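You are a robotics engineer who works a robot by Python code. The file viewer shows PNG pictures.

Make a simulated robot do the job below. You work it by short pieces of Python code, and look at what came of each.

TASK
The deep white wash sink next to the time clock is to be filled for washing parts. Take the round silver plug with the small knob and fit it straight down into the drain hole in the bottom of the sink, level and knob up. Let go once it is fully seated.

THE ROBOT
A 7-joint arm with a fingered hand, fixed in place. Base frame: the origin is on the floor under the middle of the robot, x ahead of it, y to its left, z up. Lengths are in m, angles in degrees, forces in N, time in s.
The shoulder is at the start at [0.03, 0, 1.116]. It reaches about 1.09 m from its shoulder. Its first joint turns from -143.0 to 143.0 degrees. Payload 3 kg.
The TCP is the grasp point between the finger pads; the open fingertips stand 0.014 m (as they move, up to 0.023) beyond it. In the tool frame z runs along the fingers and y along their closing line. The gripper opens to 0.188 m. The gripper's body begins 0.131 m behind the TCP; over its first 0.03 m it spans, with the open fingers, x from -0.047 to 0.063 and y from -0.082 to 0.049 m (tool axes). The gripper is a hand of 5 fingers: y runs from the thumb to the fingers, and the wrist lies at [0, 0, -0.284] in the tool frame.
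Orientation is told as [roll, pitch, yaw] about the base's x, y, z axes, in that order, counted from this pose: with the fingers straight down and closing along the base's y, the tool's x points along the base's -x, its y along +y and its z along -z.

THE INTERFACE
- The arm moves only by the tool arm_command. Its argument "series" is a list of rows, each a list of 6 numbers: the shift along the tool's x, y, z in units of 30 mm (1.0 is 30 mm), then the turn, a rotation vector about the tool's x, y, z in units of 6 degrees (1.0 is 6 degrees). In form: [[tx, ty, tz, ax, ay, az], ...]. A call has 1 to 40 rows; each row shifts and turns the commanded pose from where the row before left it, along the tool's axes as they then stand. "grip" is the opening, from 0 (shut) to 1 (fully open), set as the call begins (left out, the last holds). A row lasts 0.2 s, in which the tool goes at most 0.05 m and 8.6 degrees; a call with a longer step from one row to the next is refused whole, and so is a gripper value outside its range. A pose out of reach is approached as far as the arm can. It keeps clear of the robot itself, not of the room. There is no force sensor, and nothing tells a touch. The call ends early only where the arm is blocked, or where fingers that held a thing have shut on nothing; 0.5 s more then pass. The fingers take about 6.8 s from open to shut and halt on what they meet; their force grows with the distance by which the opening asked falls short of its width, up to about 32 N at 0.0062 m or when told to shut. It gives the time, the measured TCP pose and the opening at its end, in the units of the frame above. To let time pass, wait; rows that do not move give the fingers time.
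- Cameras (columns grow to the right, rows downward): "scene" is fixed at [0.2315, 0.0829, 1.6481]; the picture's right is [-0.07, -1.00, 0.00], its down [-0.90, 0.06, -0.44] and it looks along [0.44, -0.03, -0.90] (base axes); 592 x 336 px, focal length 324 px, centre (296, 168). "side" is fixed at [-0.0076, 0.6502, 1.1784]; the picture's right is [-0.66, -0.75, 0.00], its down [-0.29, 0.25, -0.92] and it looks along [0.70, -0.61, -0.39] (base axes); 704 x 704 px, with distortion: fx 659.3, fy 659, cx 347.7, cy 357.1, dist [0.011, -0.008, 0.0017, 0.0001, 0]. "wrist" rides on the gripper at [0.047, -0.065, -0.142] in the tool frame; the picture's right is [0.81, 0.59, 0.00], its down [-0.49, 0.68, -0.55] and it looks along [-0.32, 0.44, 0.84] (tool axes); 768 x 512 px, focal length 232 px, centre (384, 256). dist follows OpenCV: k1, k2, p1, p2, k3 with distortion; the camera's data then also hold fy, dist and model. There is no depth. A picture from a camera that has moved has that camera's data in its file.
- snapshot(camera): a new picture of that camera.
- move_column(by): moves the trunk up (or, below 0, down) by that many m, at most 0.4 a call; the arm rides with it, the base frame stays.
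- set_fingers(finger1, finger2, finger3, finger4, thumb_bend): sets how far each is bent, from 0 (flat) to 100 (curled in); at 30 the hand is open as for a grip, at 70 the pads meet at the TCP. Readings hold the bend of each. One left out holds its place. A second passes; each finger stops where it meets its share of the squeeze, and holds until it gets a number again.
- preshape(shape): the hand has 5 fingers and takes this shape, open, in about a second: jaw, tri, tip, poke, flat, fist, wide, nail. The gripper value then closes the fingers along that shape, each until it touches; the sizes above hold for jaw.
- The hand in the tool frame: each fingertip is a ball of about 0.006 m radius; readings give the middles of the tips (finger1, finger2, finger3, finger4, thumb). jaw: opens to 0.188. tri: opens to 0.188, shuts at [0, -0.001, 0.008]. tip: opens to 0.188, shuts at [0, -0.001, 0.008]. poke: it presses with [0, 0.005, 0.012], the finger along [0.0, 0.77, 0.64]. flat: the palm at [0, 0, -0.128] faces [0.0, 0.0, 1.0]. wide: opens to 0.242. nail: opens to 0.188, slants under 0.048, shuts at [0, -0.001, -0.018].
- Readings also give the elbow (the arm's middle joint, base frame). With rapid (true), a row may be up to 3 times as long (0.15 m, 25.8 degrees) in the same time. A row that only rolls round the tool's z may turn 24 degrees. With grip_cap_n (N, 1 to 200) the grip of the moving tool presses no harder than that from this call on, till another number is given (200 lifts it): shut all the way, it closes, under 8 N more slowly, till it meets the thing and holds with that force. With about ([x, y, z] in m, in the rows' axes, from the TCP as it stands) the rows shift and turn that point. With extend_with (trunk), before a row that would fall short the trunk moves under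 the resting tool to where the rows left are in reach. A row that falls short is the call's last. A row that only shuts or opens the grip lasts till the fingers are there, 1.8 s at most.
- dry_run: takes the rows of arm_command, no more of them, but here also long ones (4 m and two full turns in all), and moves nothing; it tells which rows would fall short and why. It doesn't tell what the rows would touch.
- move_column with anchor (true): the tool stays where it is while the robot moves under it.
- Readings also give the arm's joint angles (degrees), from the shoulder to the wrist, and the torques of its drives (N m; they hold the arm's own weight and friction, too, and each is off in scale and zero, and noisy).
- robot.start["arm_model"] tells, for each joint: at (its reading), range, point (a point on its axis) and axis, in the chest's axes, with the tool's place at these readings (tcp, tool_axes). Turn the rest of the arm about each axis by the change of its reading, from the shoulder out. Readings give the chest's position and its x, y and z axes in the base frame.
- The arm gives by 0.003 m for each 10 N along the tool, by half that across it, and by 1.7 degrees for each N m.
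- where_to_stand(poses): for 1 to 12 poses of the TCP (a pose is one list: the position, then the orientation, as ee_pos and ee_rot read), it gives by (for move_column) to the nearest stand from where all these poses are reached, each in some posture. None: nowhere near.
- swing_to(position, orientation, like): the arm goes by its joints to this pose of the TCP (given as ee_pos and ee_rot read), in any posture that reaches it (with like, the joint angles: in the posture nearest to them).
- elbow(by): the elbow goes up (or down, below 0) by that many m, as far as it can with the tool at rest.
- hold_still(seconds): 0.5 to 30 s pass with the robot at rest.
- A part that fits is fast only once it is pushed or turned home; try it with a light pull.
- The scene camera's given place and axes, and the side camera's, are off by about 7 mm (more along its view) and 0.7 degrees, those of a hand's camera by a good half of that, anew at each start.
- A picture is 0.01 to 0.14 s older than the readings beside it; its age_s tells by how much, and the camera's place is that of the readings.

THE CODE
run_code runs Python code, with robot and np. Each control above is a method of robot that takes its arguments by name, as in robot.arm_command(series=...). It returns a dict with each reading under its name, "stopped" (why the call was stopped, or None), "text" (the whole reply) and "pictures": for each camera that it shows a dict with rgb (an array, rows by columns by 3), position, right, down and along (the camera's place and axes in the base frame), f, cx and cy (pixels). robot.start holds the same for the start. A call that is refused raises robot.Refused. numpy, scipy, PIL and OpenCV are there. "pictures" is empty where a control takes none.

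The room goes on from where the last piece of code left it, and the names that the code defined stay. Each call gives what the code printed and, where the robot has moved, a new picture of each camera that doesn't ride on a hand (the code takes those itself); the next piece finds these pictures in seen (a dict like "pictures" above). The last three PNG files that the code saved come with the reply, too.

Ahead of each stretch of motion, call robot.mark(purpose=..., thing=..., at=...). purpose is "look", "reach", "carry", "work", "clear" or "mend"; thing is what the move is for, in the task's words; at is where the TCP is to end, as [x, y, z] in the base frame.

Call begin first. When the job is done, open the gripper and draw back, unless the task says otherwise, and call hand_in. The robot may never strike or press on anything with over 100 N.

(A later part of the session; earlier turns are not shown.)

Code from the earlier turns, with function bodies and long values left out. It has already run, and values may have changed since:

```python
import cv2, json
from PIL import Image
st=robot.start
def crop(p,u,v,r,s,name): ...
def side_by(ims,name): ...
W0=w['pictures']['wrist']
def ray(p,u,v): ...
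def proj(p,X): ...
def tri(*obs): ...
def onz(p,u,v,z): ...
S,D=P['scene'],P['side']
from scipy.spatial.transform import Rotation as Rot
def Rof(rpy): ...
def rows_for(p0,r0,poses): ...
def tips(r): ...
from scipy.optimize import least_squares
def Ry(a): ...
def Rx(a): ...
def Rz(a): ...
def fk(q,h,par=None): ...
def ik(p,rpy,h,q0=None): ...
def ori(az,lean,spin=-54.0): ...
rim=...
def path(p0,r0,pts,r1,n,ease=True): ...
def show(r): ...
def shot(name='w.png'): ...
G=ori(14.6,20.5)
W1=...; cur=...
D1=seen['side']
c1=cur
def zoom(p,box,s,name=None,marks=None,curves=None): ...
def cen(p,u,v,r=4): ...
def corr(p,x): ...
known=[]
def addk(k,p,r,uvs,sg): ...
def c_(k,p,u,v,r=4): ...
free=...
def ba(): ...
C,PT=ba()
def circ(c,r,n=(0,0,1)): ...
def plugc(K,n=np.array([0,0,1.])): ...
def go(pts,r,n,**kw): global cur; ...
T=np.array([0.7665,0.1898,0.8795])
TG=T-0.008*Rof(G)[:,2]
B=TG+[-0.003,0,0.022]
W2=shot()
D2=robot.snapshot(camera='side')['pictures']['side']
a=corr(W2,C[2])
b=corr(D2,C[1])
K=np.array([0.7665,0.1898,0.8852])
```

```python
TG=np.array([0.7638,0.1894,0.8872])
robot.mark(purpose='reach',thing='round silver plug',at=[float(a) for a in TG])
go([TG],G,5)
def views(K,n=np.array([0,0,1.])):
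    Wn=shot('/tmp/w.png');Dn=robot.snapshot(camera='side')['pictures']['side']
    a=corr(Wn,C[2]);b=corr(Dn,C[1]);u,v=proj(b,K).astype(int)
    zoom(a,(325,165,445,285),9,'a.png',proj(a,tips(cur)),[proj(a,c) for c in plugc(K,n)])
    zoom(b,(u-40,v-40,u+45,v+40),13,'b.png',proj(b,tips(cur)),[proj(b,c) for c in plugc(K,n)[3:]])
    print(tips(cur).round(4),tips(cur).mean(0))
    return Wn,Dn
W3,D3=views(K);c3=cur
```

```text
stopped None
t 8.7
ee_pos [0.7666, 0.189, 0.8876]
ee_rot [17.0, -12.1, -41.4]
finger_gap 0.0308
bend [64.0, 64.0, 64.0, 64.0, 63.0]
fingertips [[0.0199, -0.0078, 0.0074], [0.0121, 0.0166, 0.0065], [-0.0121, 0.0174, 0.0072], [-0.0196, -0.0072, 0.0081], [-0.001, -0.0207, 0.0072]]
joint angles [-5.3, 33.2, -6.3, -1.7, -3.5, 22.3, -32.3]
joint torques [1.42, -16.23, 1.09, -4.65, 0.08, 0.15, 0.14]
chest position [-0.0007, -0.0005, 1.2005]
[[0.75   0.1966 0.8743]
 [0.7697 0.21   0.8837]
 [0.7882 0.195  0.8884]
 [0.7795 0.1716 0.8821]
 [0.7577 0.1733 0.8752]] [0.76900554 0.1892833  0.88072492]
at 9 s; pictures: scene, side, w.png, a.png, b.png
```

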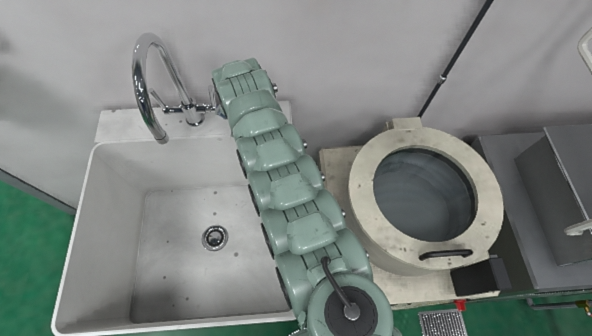

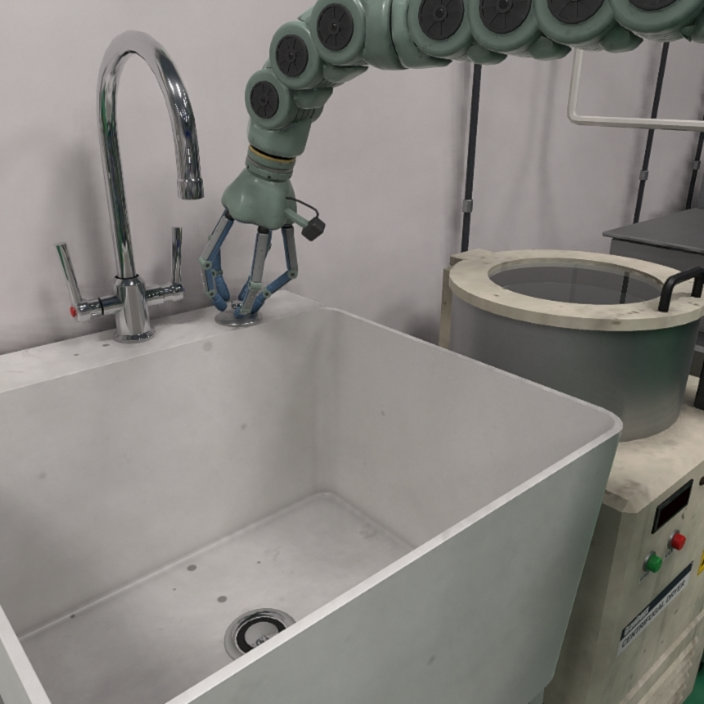

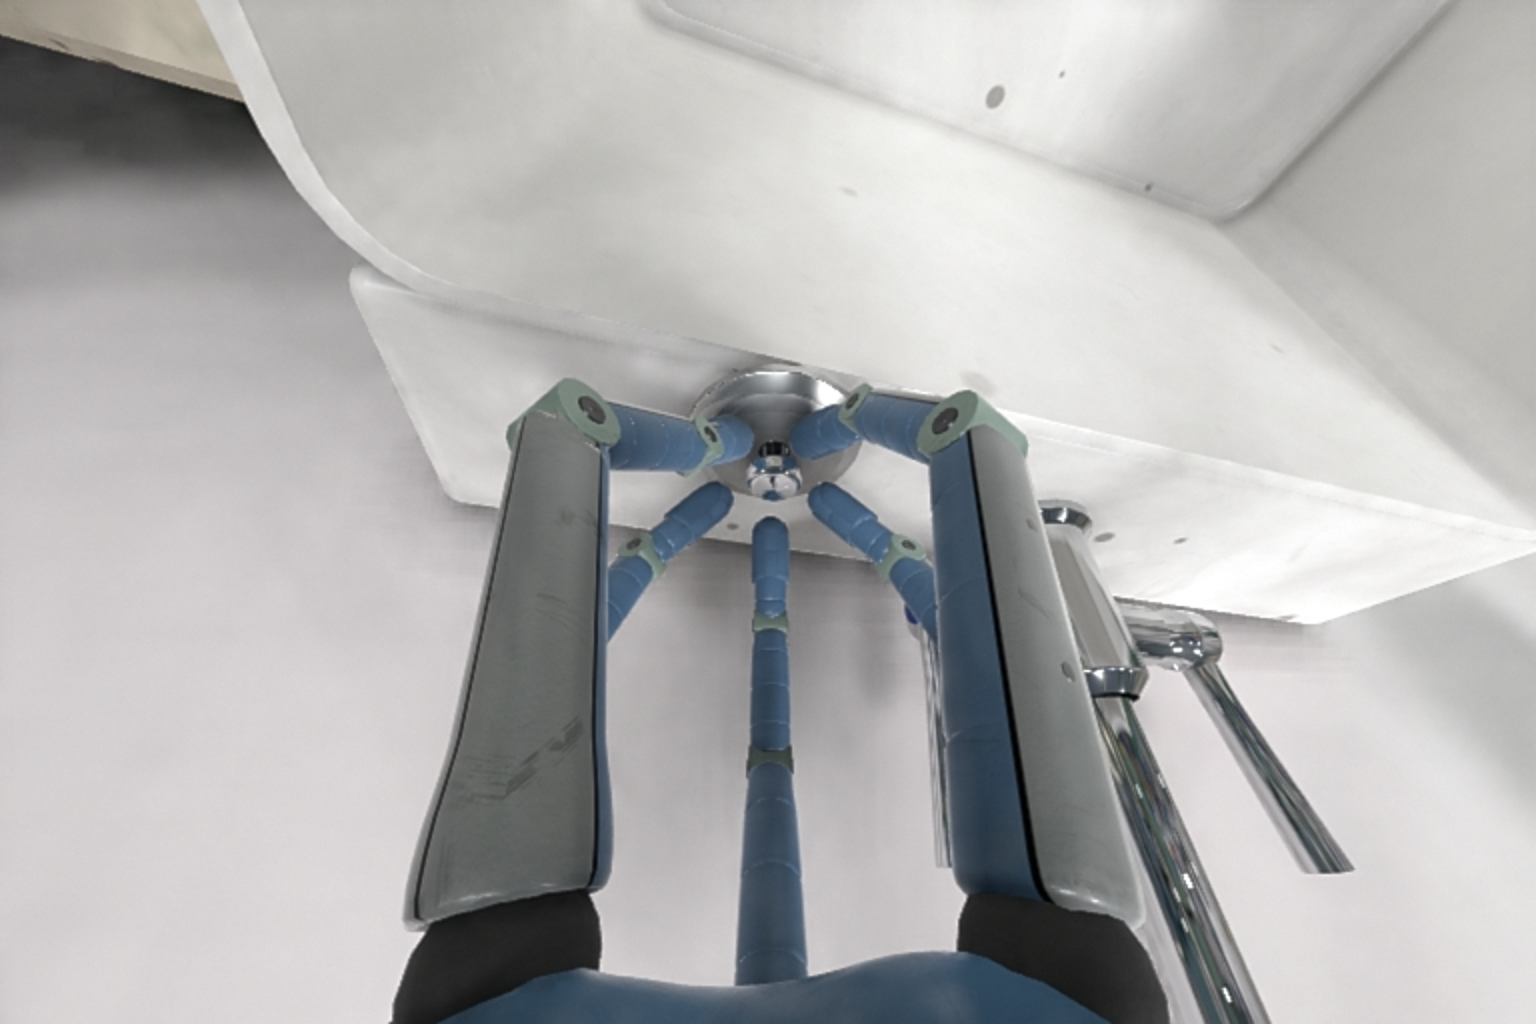

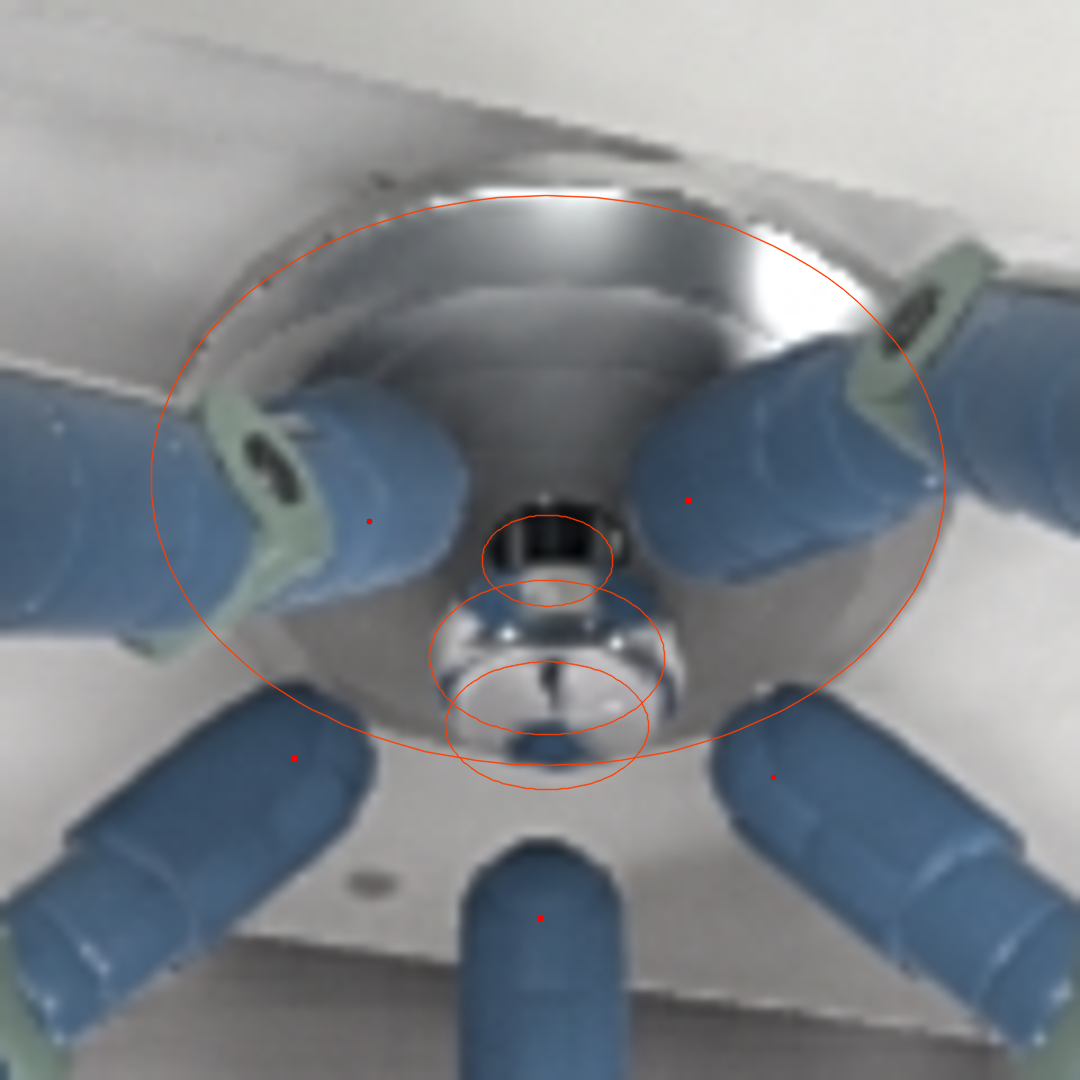

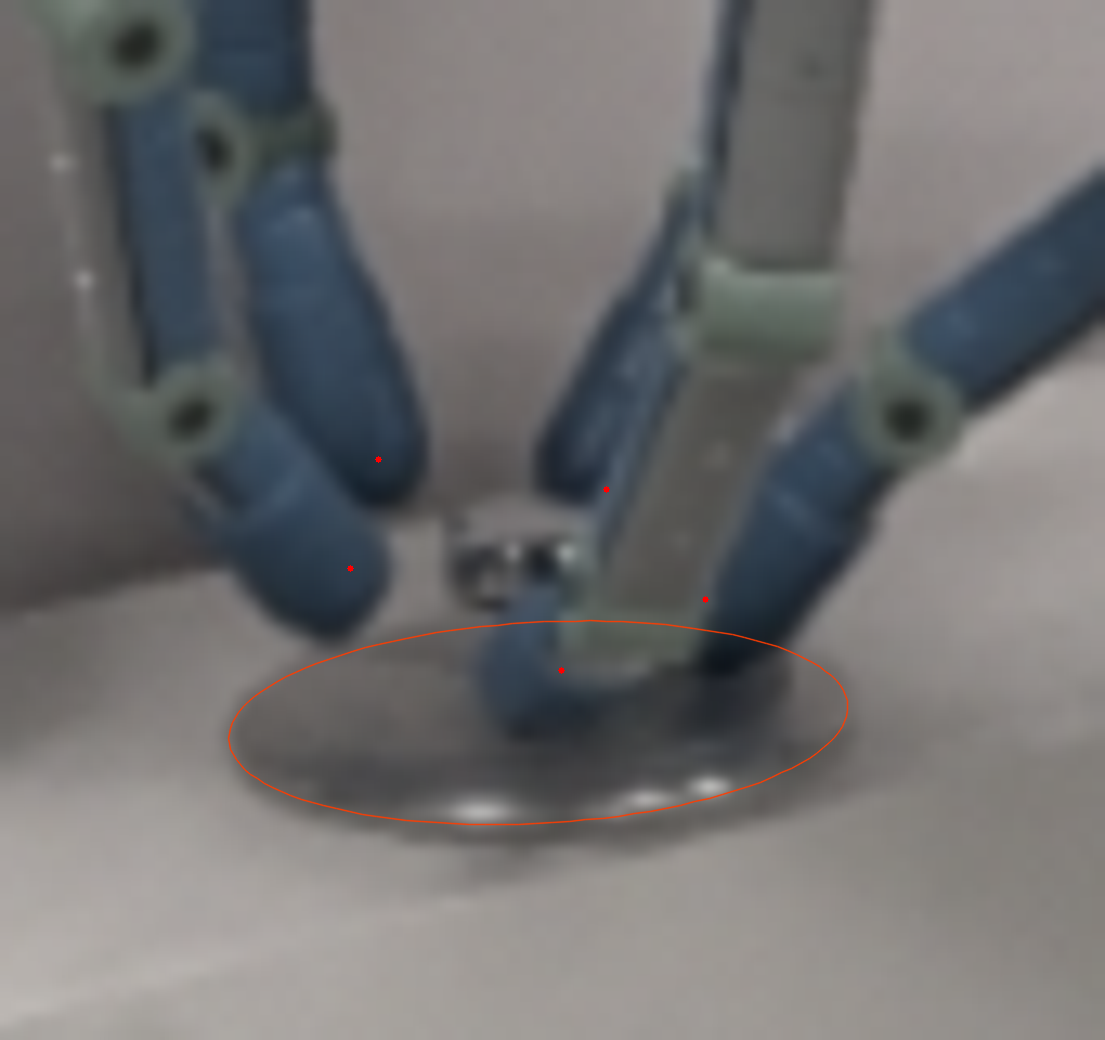

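```python
p=np.array(cur['ee_pos'])+[-0.0026,0.0008,-0.001]
robot.mark(purpose='reach',thing='round silver plug',at=[float(a) for a in p])
rows=rows_for(cur['ee_pos'],cur['ee_rot'],[(p,cur['ee_rot'])])+[[0]*6]*7
cur=robot.arm_command(series=rows,grip=0,grip_cap_n=7.5);show(cur)
W4,D4=views(K);c4=cur
```

```text
stopped None
t 10.4
ee_pos [0.7631, 0.1898, 0.8854]
ee_rot [17.1, -12.1, -41.3]
finger_gap 0.0171
bend [67.0, 67.0, 67.0, 67.0, 66.0]
fingertips [[0.0128, -0.0037, 0.0065], [0.0074, 0.0108, 0.007], [-0.0071, 0.0103, 0.0072], [-0.0123, -0.004, 0.0069], [0.0, -0.0133, 0.0072]]
joint angles [-4.8, 32.5, -6.7, -0.4, -3.3, 21.3, -31.8]
joint torques [2.15, -18.48, 1.3, -4.63, 0.15, -0.34, 0.09]
chest position [-0.0004, -0.0008, 1.2002]
[[0.7538 0.1958 0.8756]
 [0.7664 0.2034 0.8804]
 [0.7768 0.1937 0.8831]
 [0.7722 0.1794 0.8804]
 [0.7578 0.1803 0.8748]] [0.76539247 0.19053557 0.87886768]
at 10 s; pictures: scene, side, w.png, a.png, b.png
```

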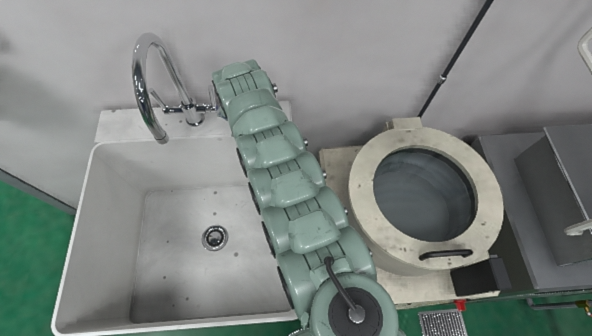

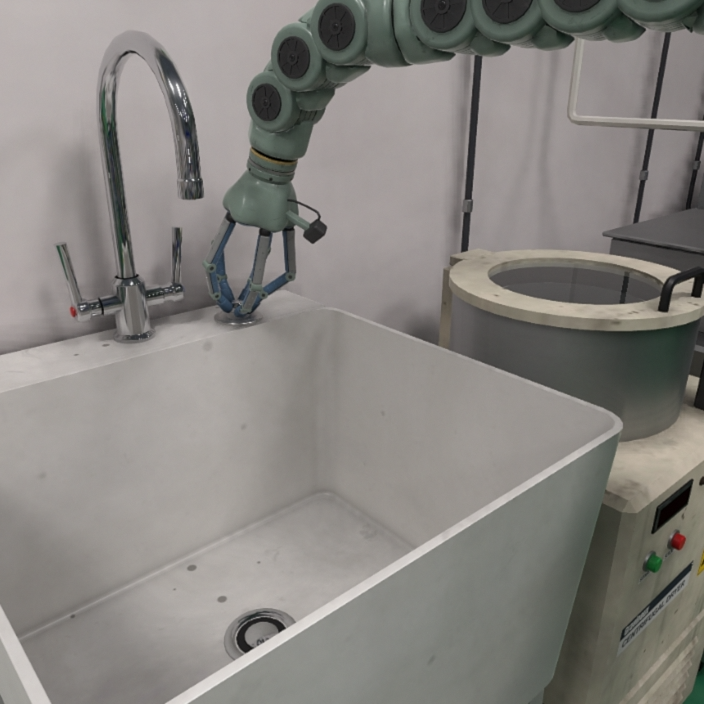

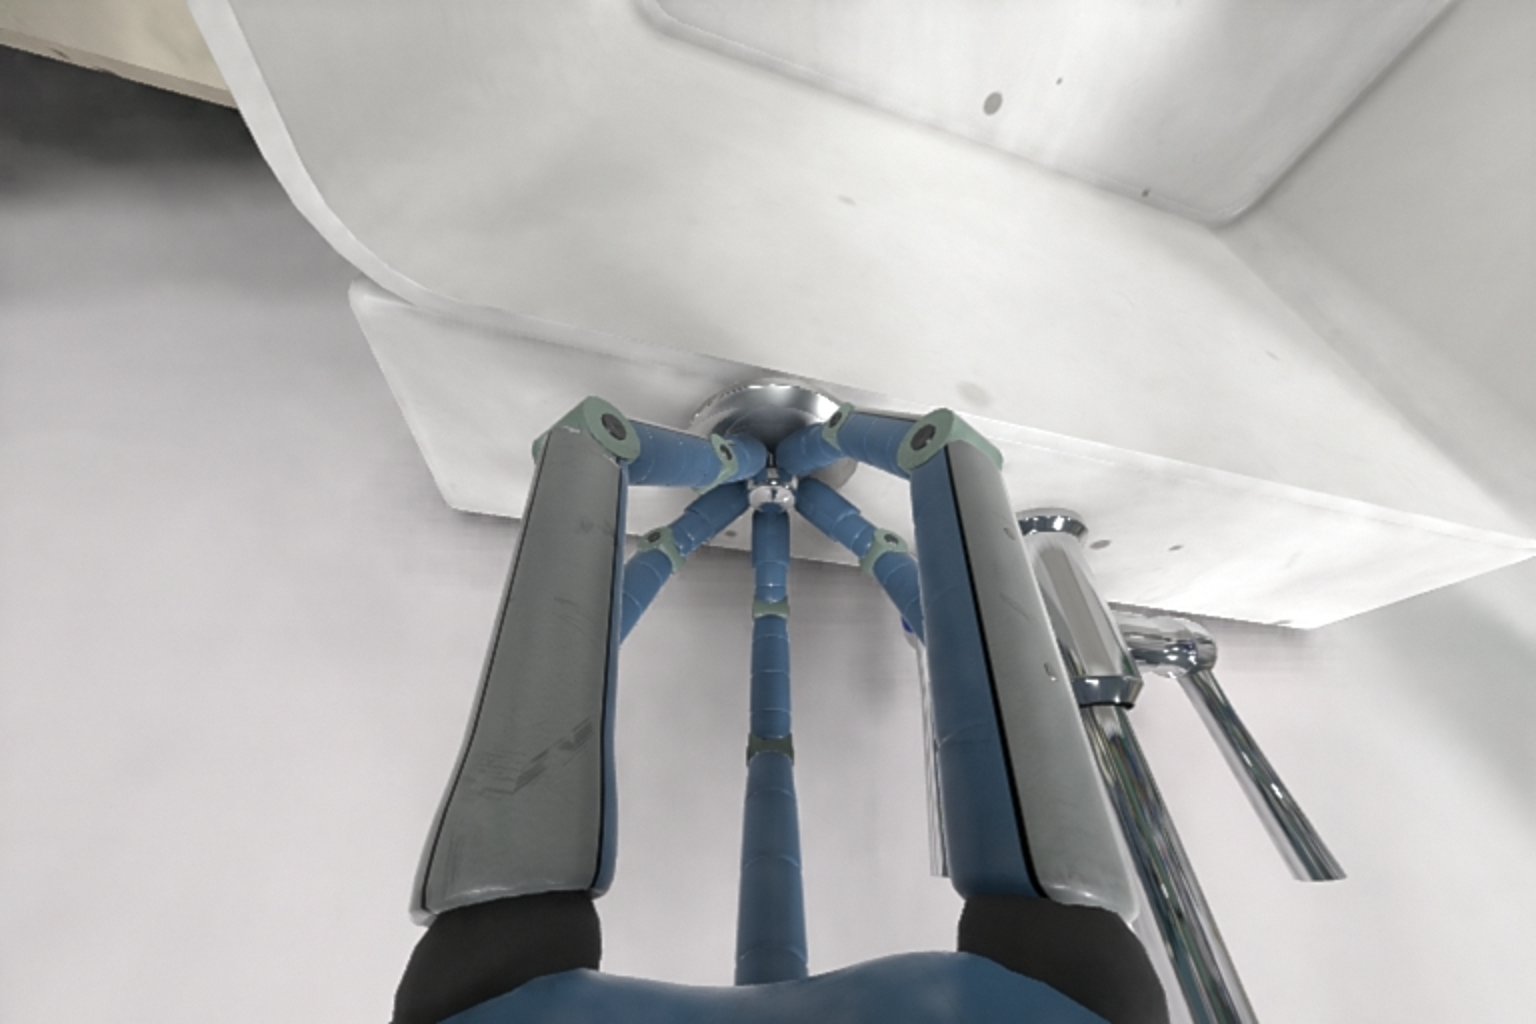

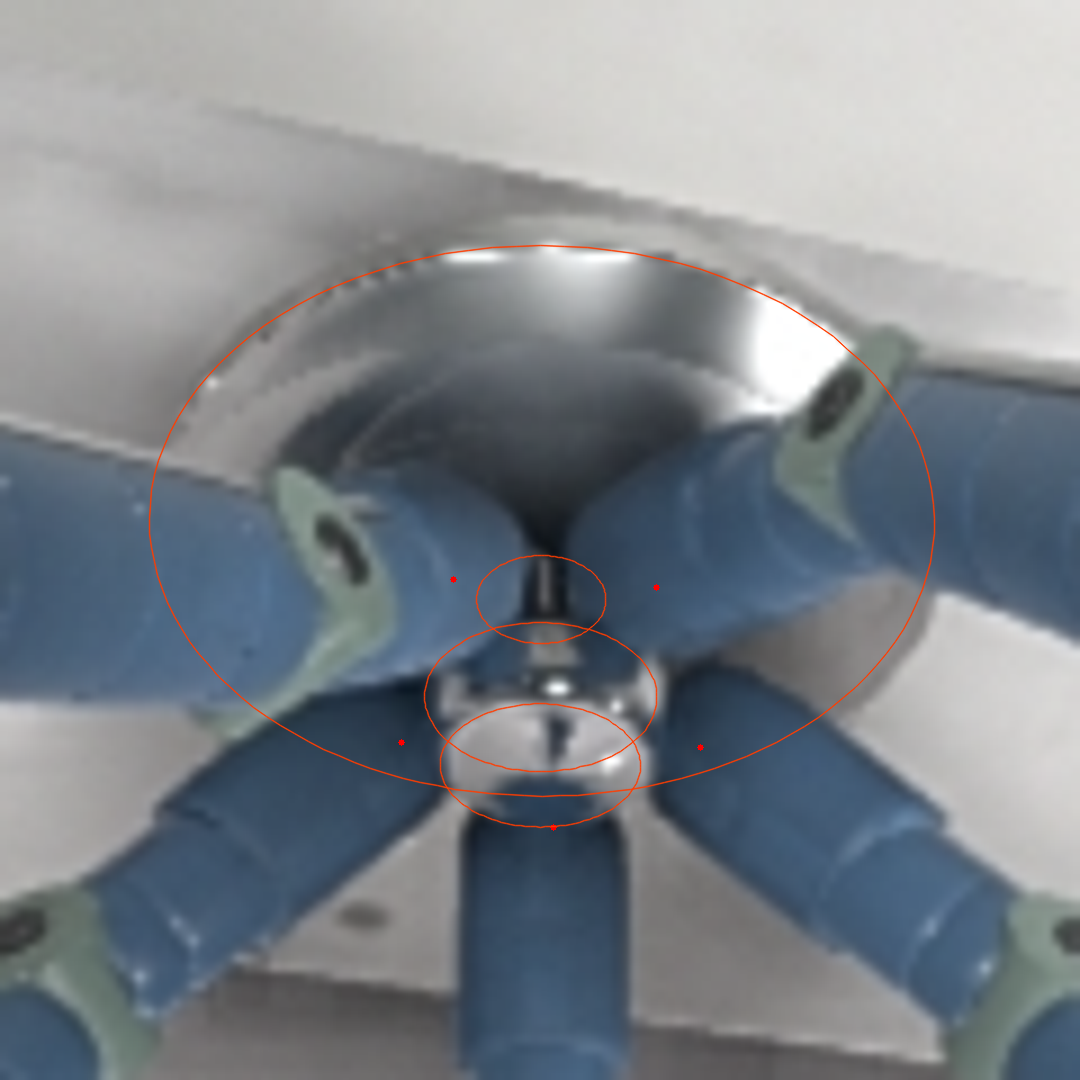

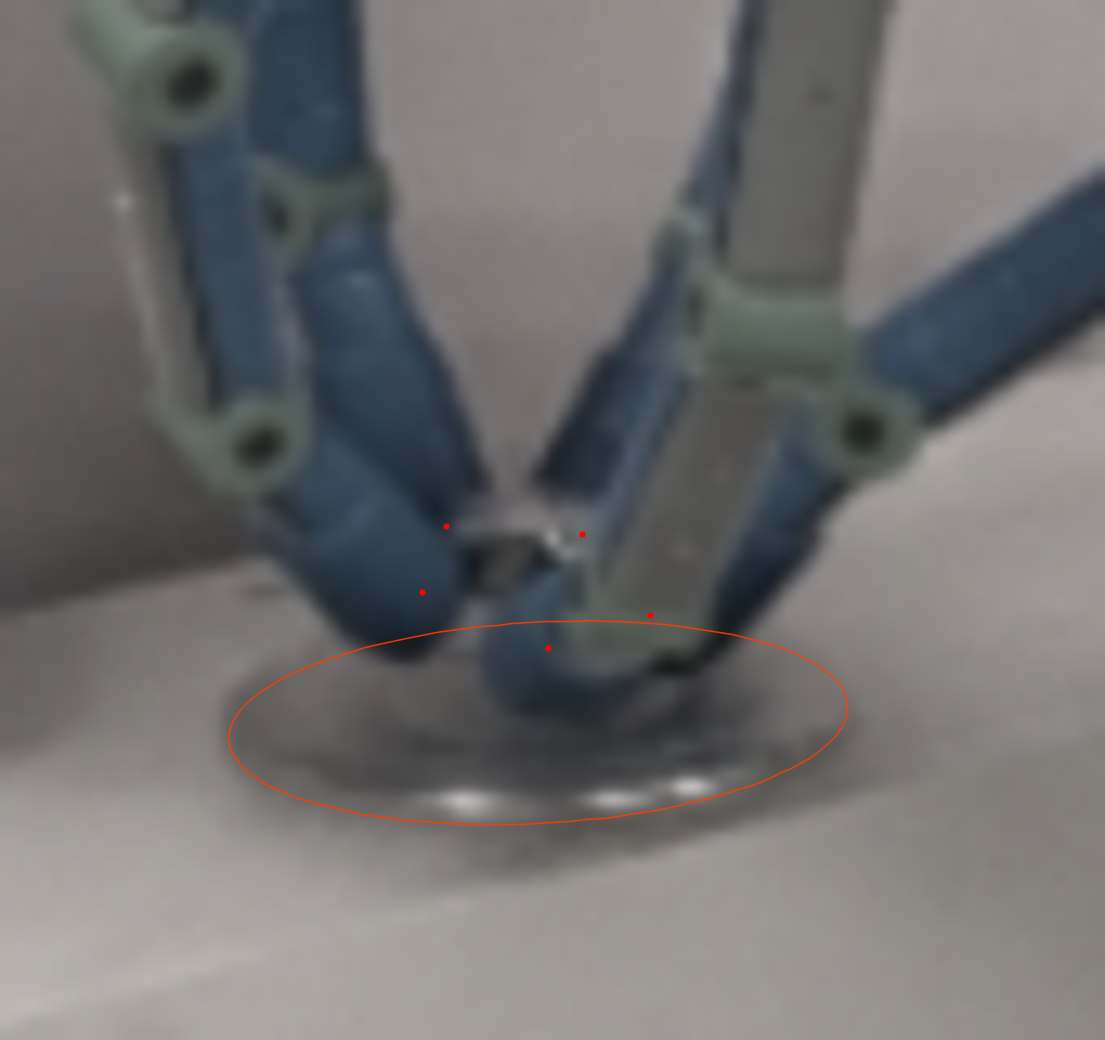

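```python
p=np.array(cur['ee_pos']);q=p+[-0.012,-0.002,0.045]
robot.mark(purpose='carry',thing='round silver plug',at=[float(a) for a in q])
go([p+[-0.001,0,0.018],q],G,7,grip=0,grip_cap_n=14)
K5=K+np.array(cur['ee_pos'])-p
W5,D5=views(K5);c5=cur
```

```text
stopped None
t 12.3
ee_pos [0.7507, 0.1875, 0.9302]
ee_rot [16.3, -11.9, -40.8]
finger_gap 0.0172
bend [68.0, 67.0, 67.0, 68.0, 66.0]
fingertips [[0.0105, -0.0043, 0.0067], [0.0074, 0.0108, 0.007], [-0.0073, 0.0105, 0.0077], [-0.0123, -0.004, 0.0069], [0.0002, -0.0128, 0.0064]]
joint angles [-3.3, 28.8, -7.8, 3.1, -0.8, 20.4, -31.7]
joint torques [2.03, -17.62, 2.0, -4.72, 0.07, -0.39, 0.17]
chest position [-0.0004, -0.0008, 1.2003]
[[0.7426 0.1915 0.9206]
 [0.7539 0.2011 0.9251]
 [0.7648 0.1915 0.9274]
 [0.7598 0.1772 0.9252]
 [0.7452 0.1784 0.9206]] [0.75325806 0.18791576 0.92375495]
at 12 s; pictures: scene, side, w.png, a.png, b.png
```

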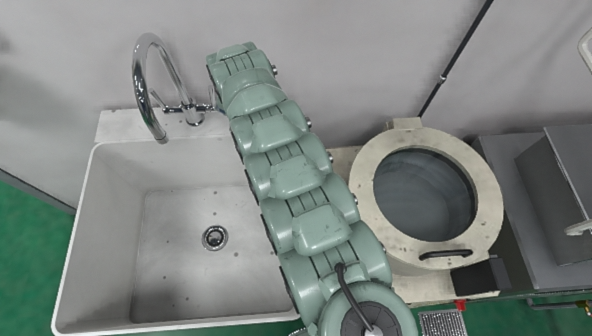

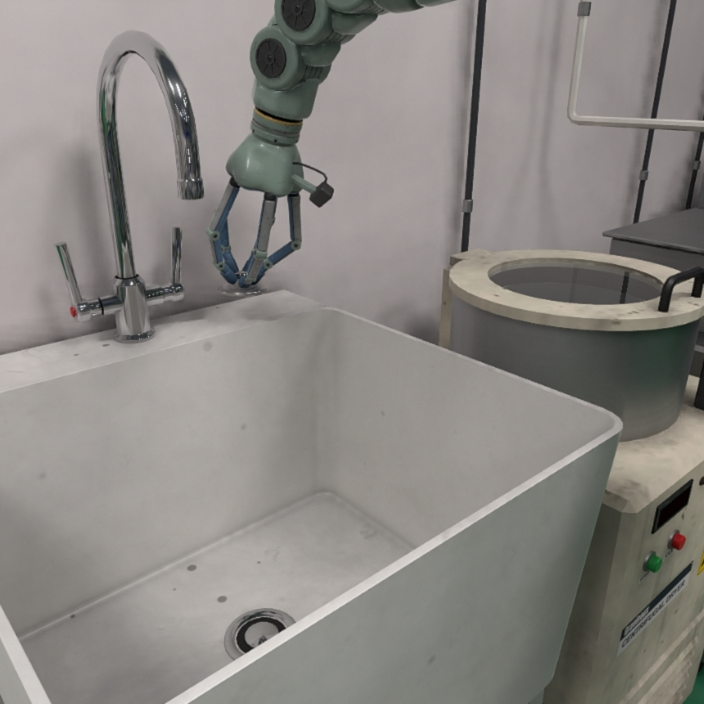

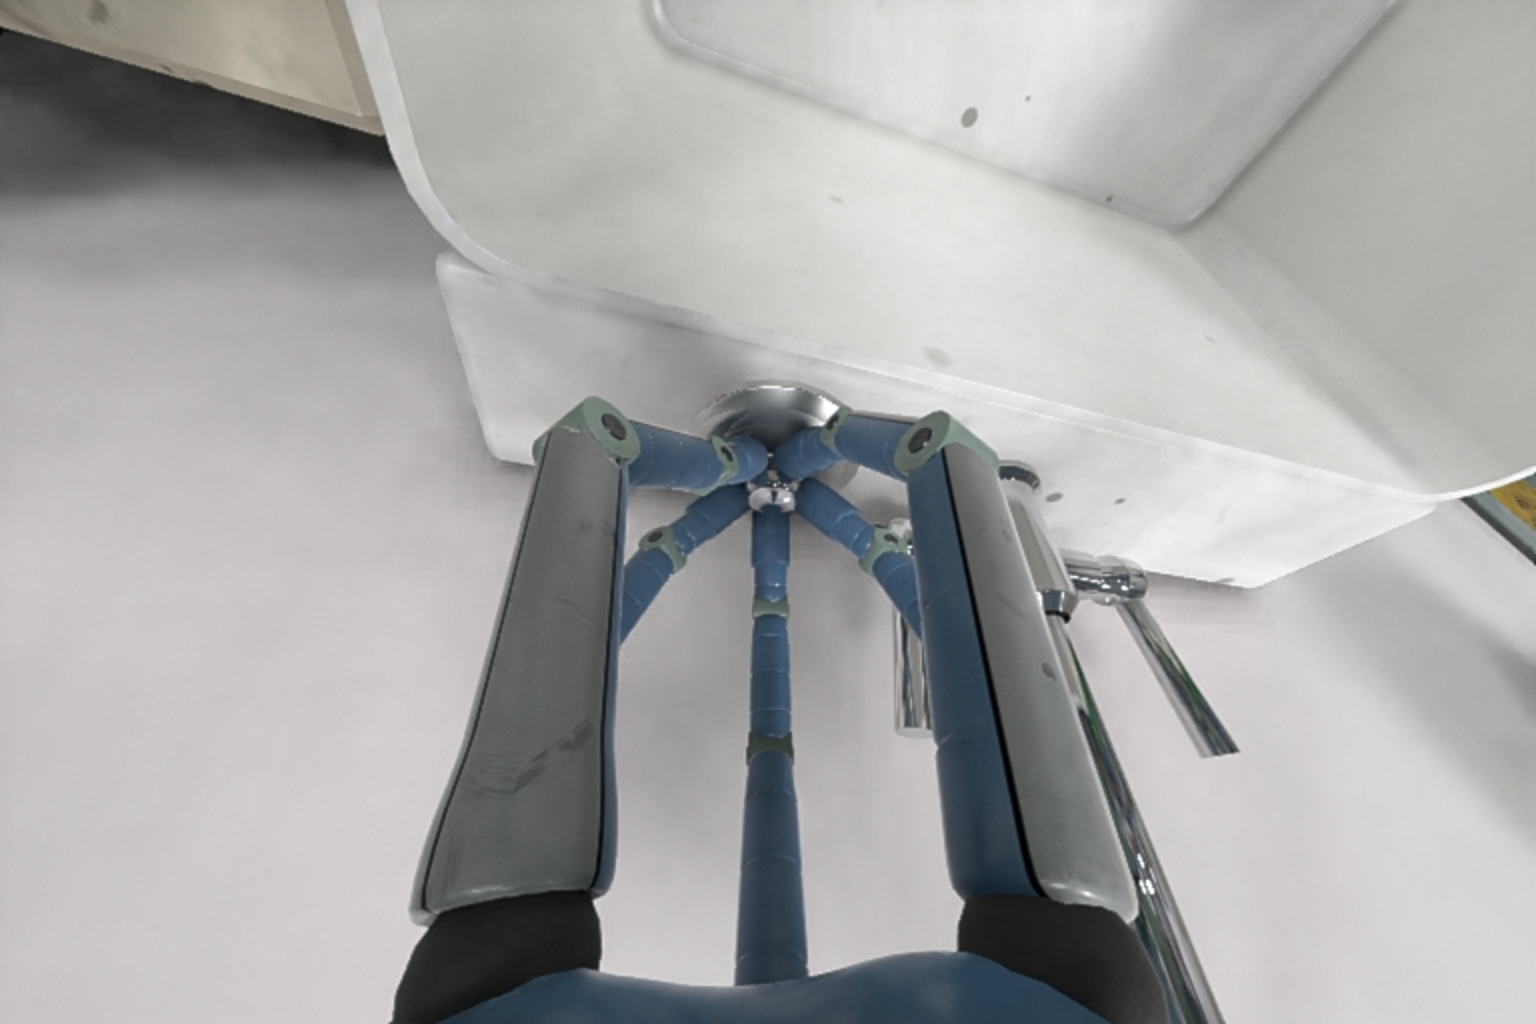

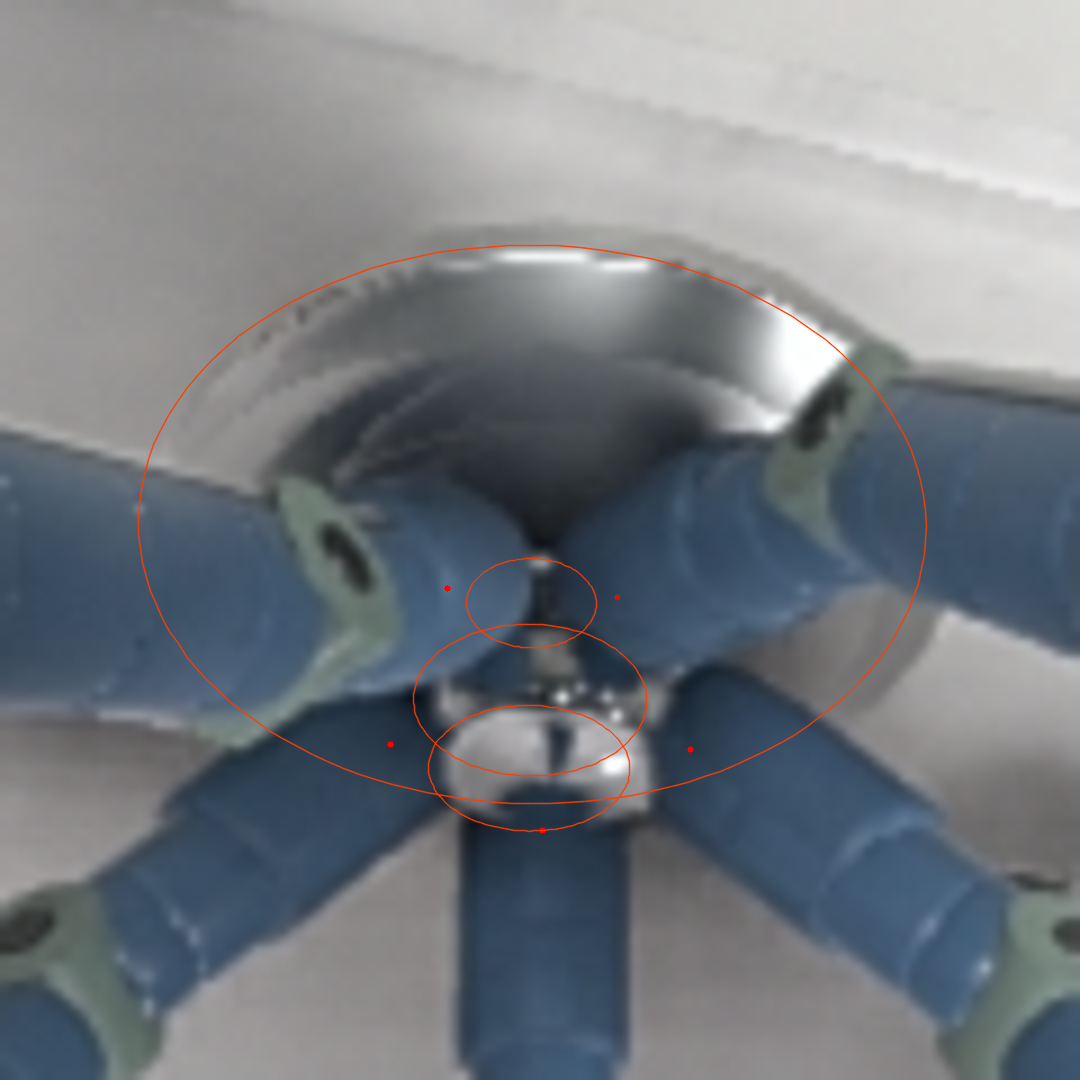

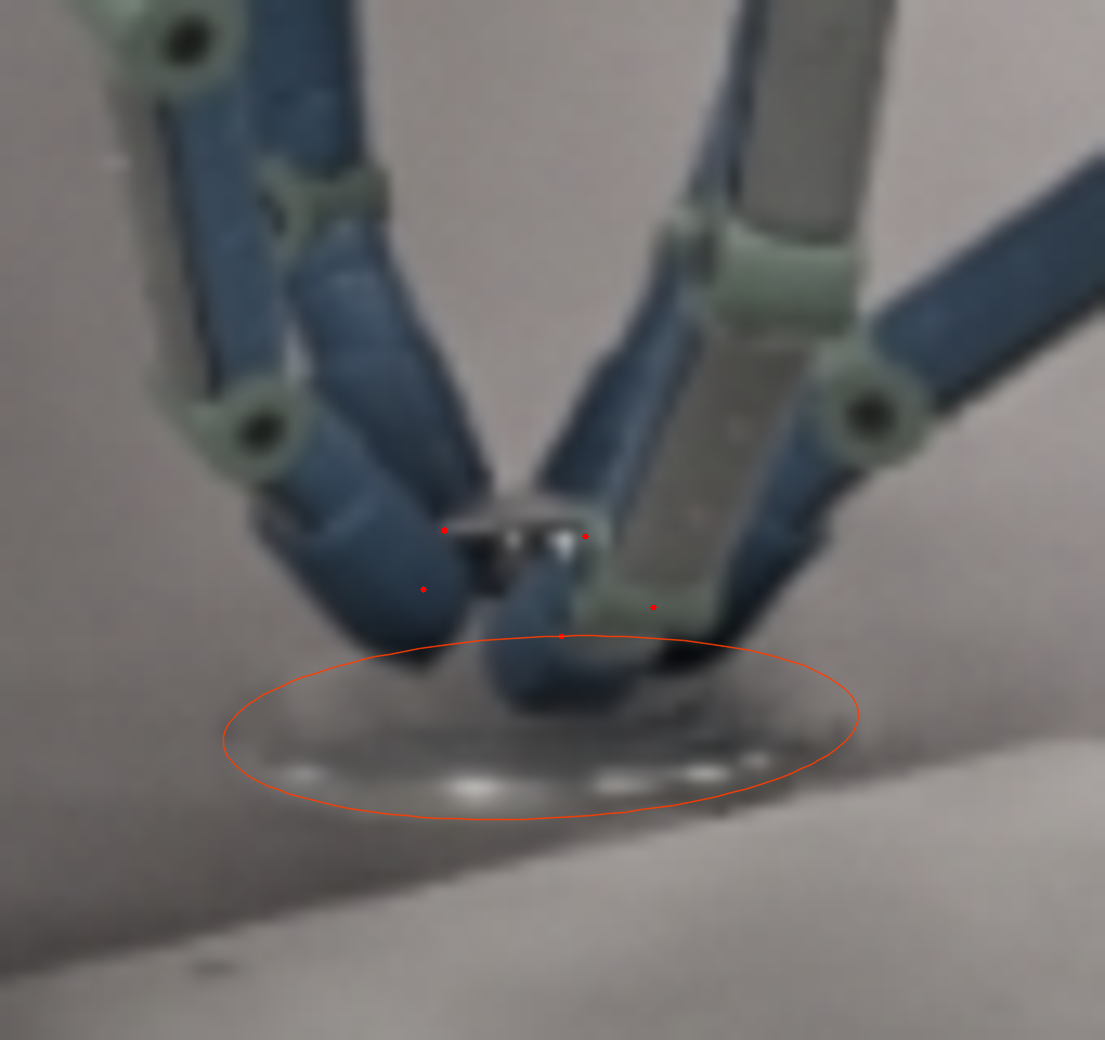

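```python
Sc=corr(S,C[0]);Dc=corr(D,C[1])
sp=tri((Sc,163,140),(Dc,191,197))[0];print(sp, tri((Sc,303,314),(Dc,620,425)))
tap=np.array([sp+[0,0,h] for h in np.linspace(0,0.07,5)]+[[sp[0]+0.095-0.095*np.cos(t),sp[1],sp[2]+0.07+0.095*np.sin(t)] for t in np.linspace(0,np.pi,20)])
def clear(poses,h):
    q=np.array(cur['joint angles']);m1=m2=9
    for p,r in poses:
        q,e=ik(np.array(p),r,h,q);pts=fk(q,h)[2]
        pts=np.r_[pts,np.linspace(pts[-2],pts[-1],8)]
        m1=min(m1,np.linalg.norm(pts[:,None]-tap,axis=2).min());m2=min(m2,np.linalg.norm(pts[:,None]-rim,axis=2).min())
    print('tap',round(m1,3),'rim',round(m2,3),q.round(1),e);return m1,m2
G2=ori(33.8,19)
E=[0.523,0.33,0.85];via=[[0.64,0.18,0.915],[0.55,0.235,0.88],E]
m1,m2=clear(path(cur['ee_pos'],cur['ee_rot'],via,G2,18),1.2)
if m1>0.125:
    robot.mark(purpose='carry',thing='round silver plug',at=E)
    go(via,G2,18)
    Kt=Rof(c4['ee_rot']).T@(K-c4['ee_pos']);print(Kt)
    W6,D6=views(np.array(cur['ee_pos'])+Rof(cur['ee_rot'])@Kt);c6=cur
```

```text
[0.6024 0.3313 1.0654] (array([0.2594, 0.0591, 0.8527]), [0.0004, 0.0004])
tap 0.14 rim 0.123 [-26.1  21.3  -8.   21.3  21.8   4.  -48.7] 2.4140640534665297e-07
stopped None
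t 16.5
ee_pos [0.523, 0.3287, 0.8491]
ee_rot [15.9, -10.7, -22.1]
finger_gap 0.0173
bend [68.0, 67.0, 68.0, 68.0, 66.0]
fingertips [[0.0105, -0.0043, 0.0067], [0.0074, 0.0108, 0.007], [-0.0073, 0.0105, 0.0077], [-0.0123, -0.004, 0.0069], [0.0002, -0.0128, 0.0064]]
joint angles [-24.9, 21.3, -8.9, 21.4, 26.7, 3.9, -52.6]
joint torques [1.36, -15.49, 2.45, -3.04, 0.28, -0.22, 0.1]
chest position [-0.0004, -0.0008, 1.2003]
[-0.00245563  0.00192987  0.0013585 ]
[[0.5139 0.3299 0.8397]
 [0.5215 0.3426 0.844 ]
 [0.535  0.337  0.846 ]
 [0.5348 0.3218 0.8438]
 [0.5205 0.3183 0.8396]] [0.5251492  0.32992086 0.84260803]
at 16 s; pictures: scene, side, w.png, a.png, b.png
```

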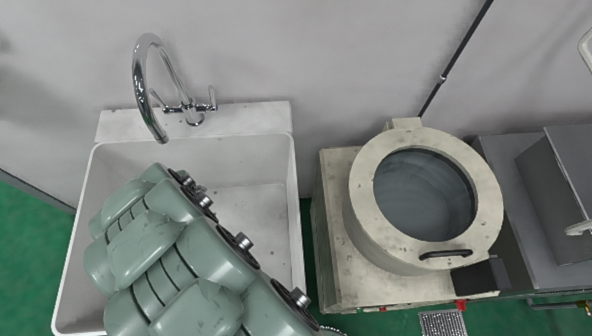

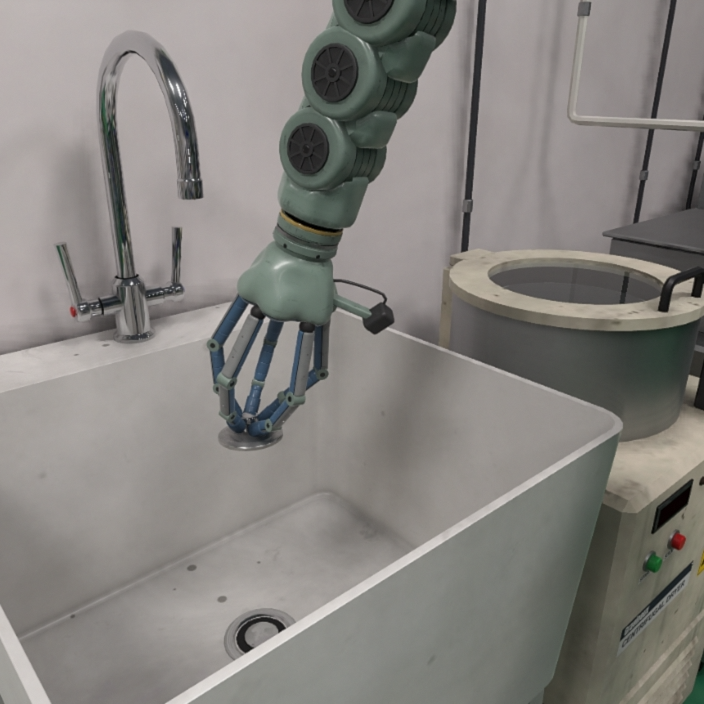

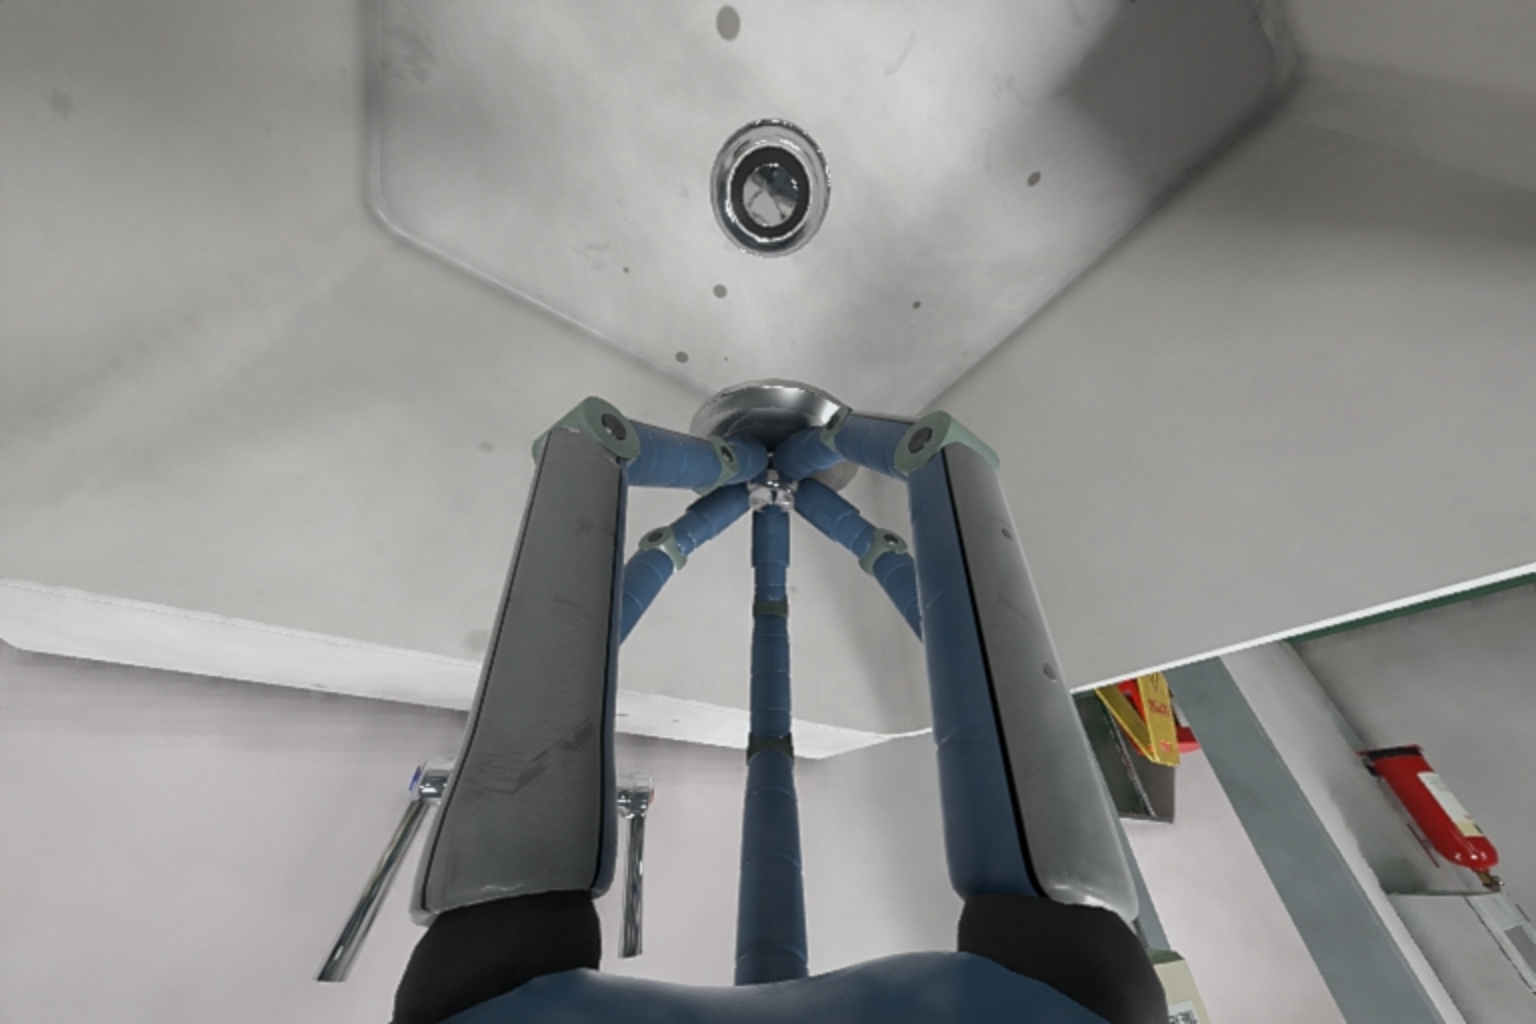

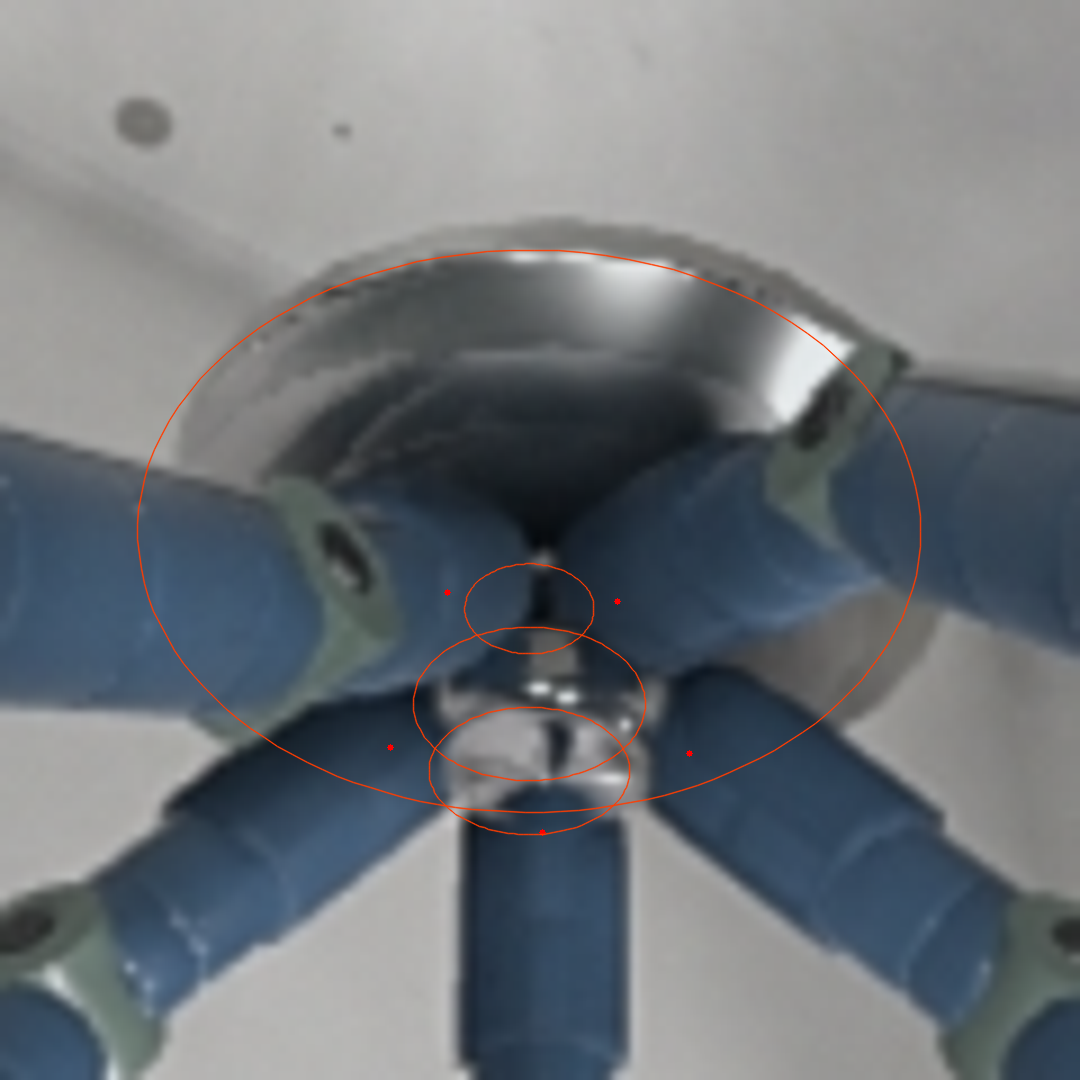

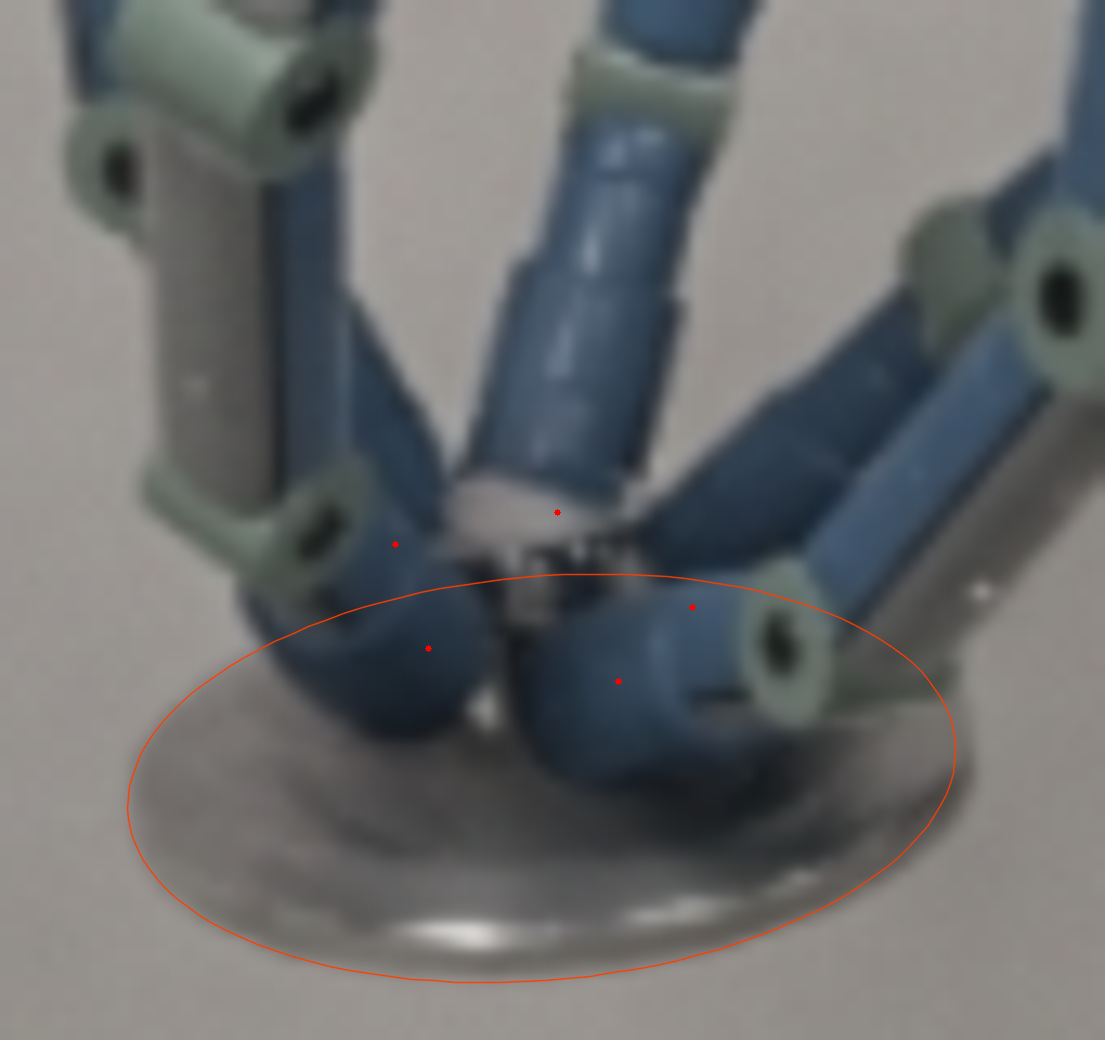

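```python
m1,m2=clear([([0.523,0.33,z],G2) for z in (0.70,0.65,0.6,0.565)],1.05)
if m2>0.13:
    robot.mark(purpose='carry',thing='round silver plug',at=[0.523,0.329,0.70])
    cur=robot.move_column(by=-0.15);show(cur)
    W7=shot();c7=cur;D7=robot.snapshot(camera='side')['pictures']['side']
    a=corr(W7,C[2]);dr=PT['drain']
    zoom(W7,(315,85,455,265),7,'a.png',None,[proj(a,circ(dr,r)) for r in (0.045,0.03)])
    b=corr(D7,C[1]);u,v=proj(b,np.array(cur['ee_pos'])).astype(int);print(u,v)
    zoom(b,(u-45,v-30,u+45,v+50),13,'b.png')
```

```text
tap 0.191 rim 0.164 [-31.7  28.8  -1.7  17.6  -3.3   1.4 -31.4] 4.17168672704616e-06
stopped None
t 18.8
ee_pos [0.5235, 0.3291, 0.7007]
ee_rot [16.0, -10.7, -22.1]
finger_gap 0.0178
bend [68.0, 67.0, 68.0, 68.0, 66.0]
fingertips [[0.0105, -0.0043, 0.0067], [0.0074, 0.0108, 0.007], [-0.0073, 0.0094, 0.0064], [-0.0123, -0.004, 0.0069], [0.0002, -0.0128, 0.0064]]
joint angles [-27.6, 21.3, -6.2, 21.5, 20.6, 3.7, -49.5]
joint torques [2.12, -15.45, 2.12, -2.89, 0.24, -0.33, 0.19]
chest position [-0.0012, 0.0006, 1.052]
257 532
at 19 s; pictures: scene, side, w.png, a.png, b.png
```

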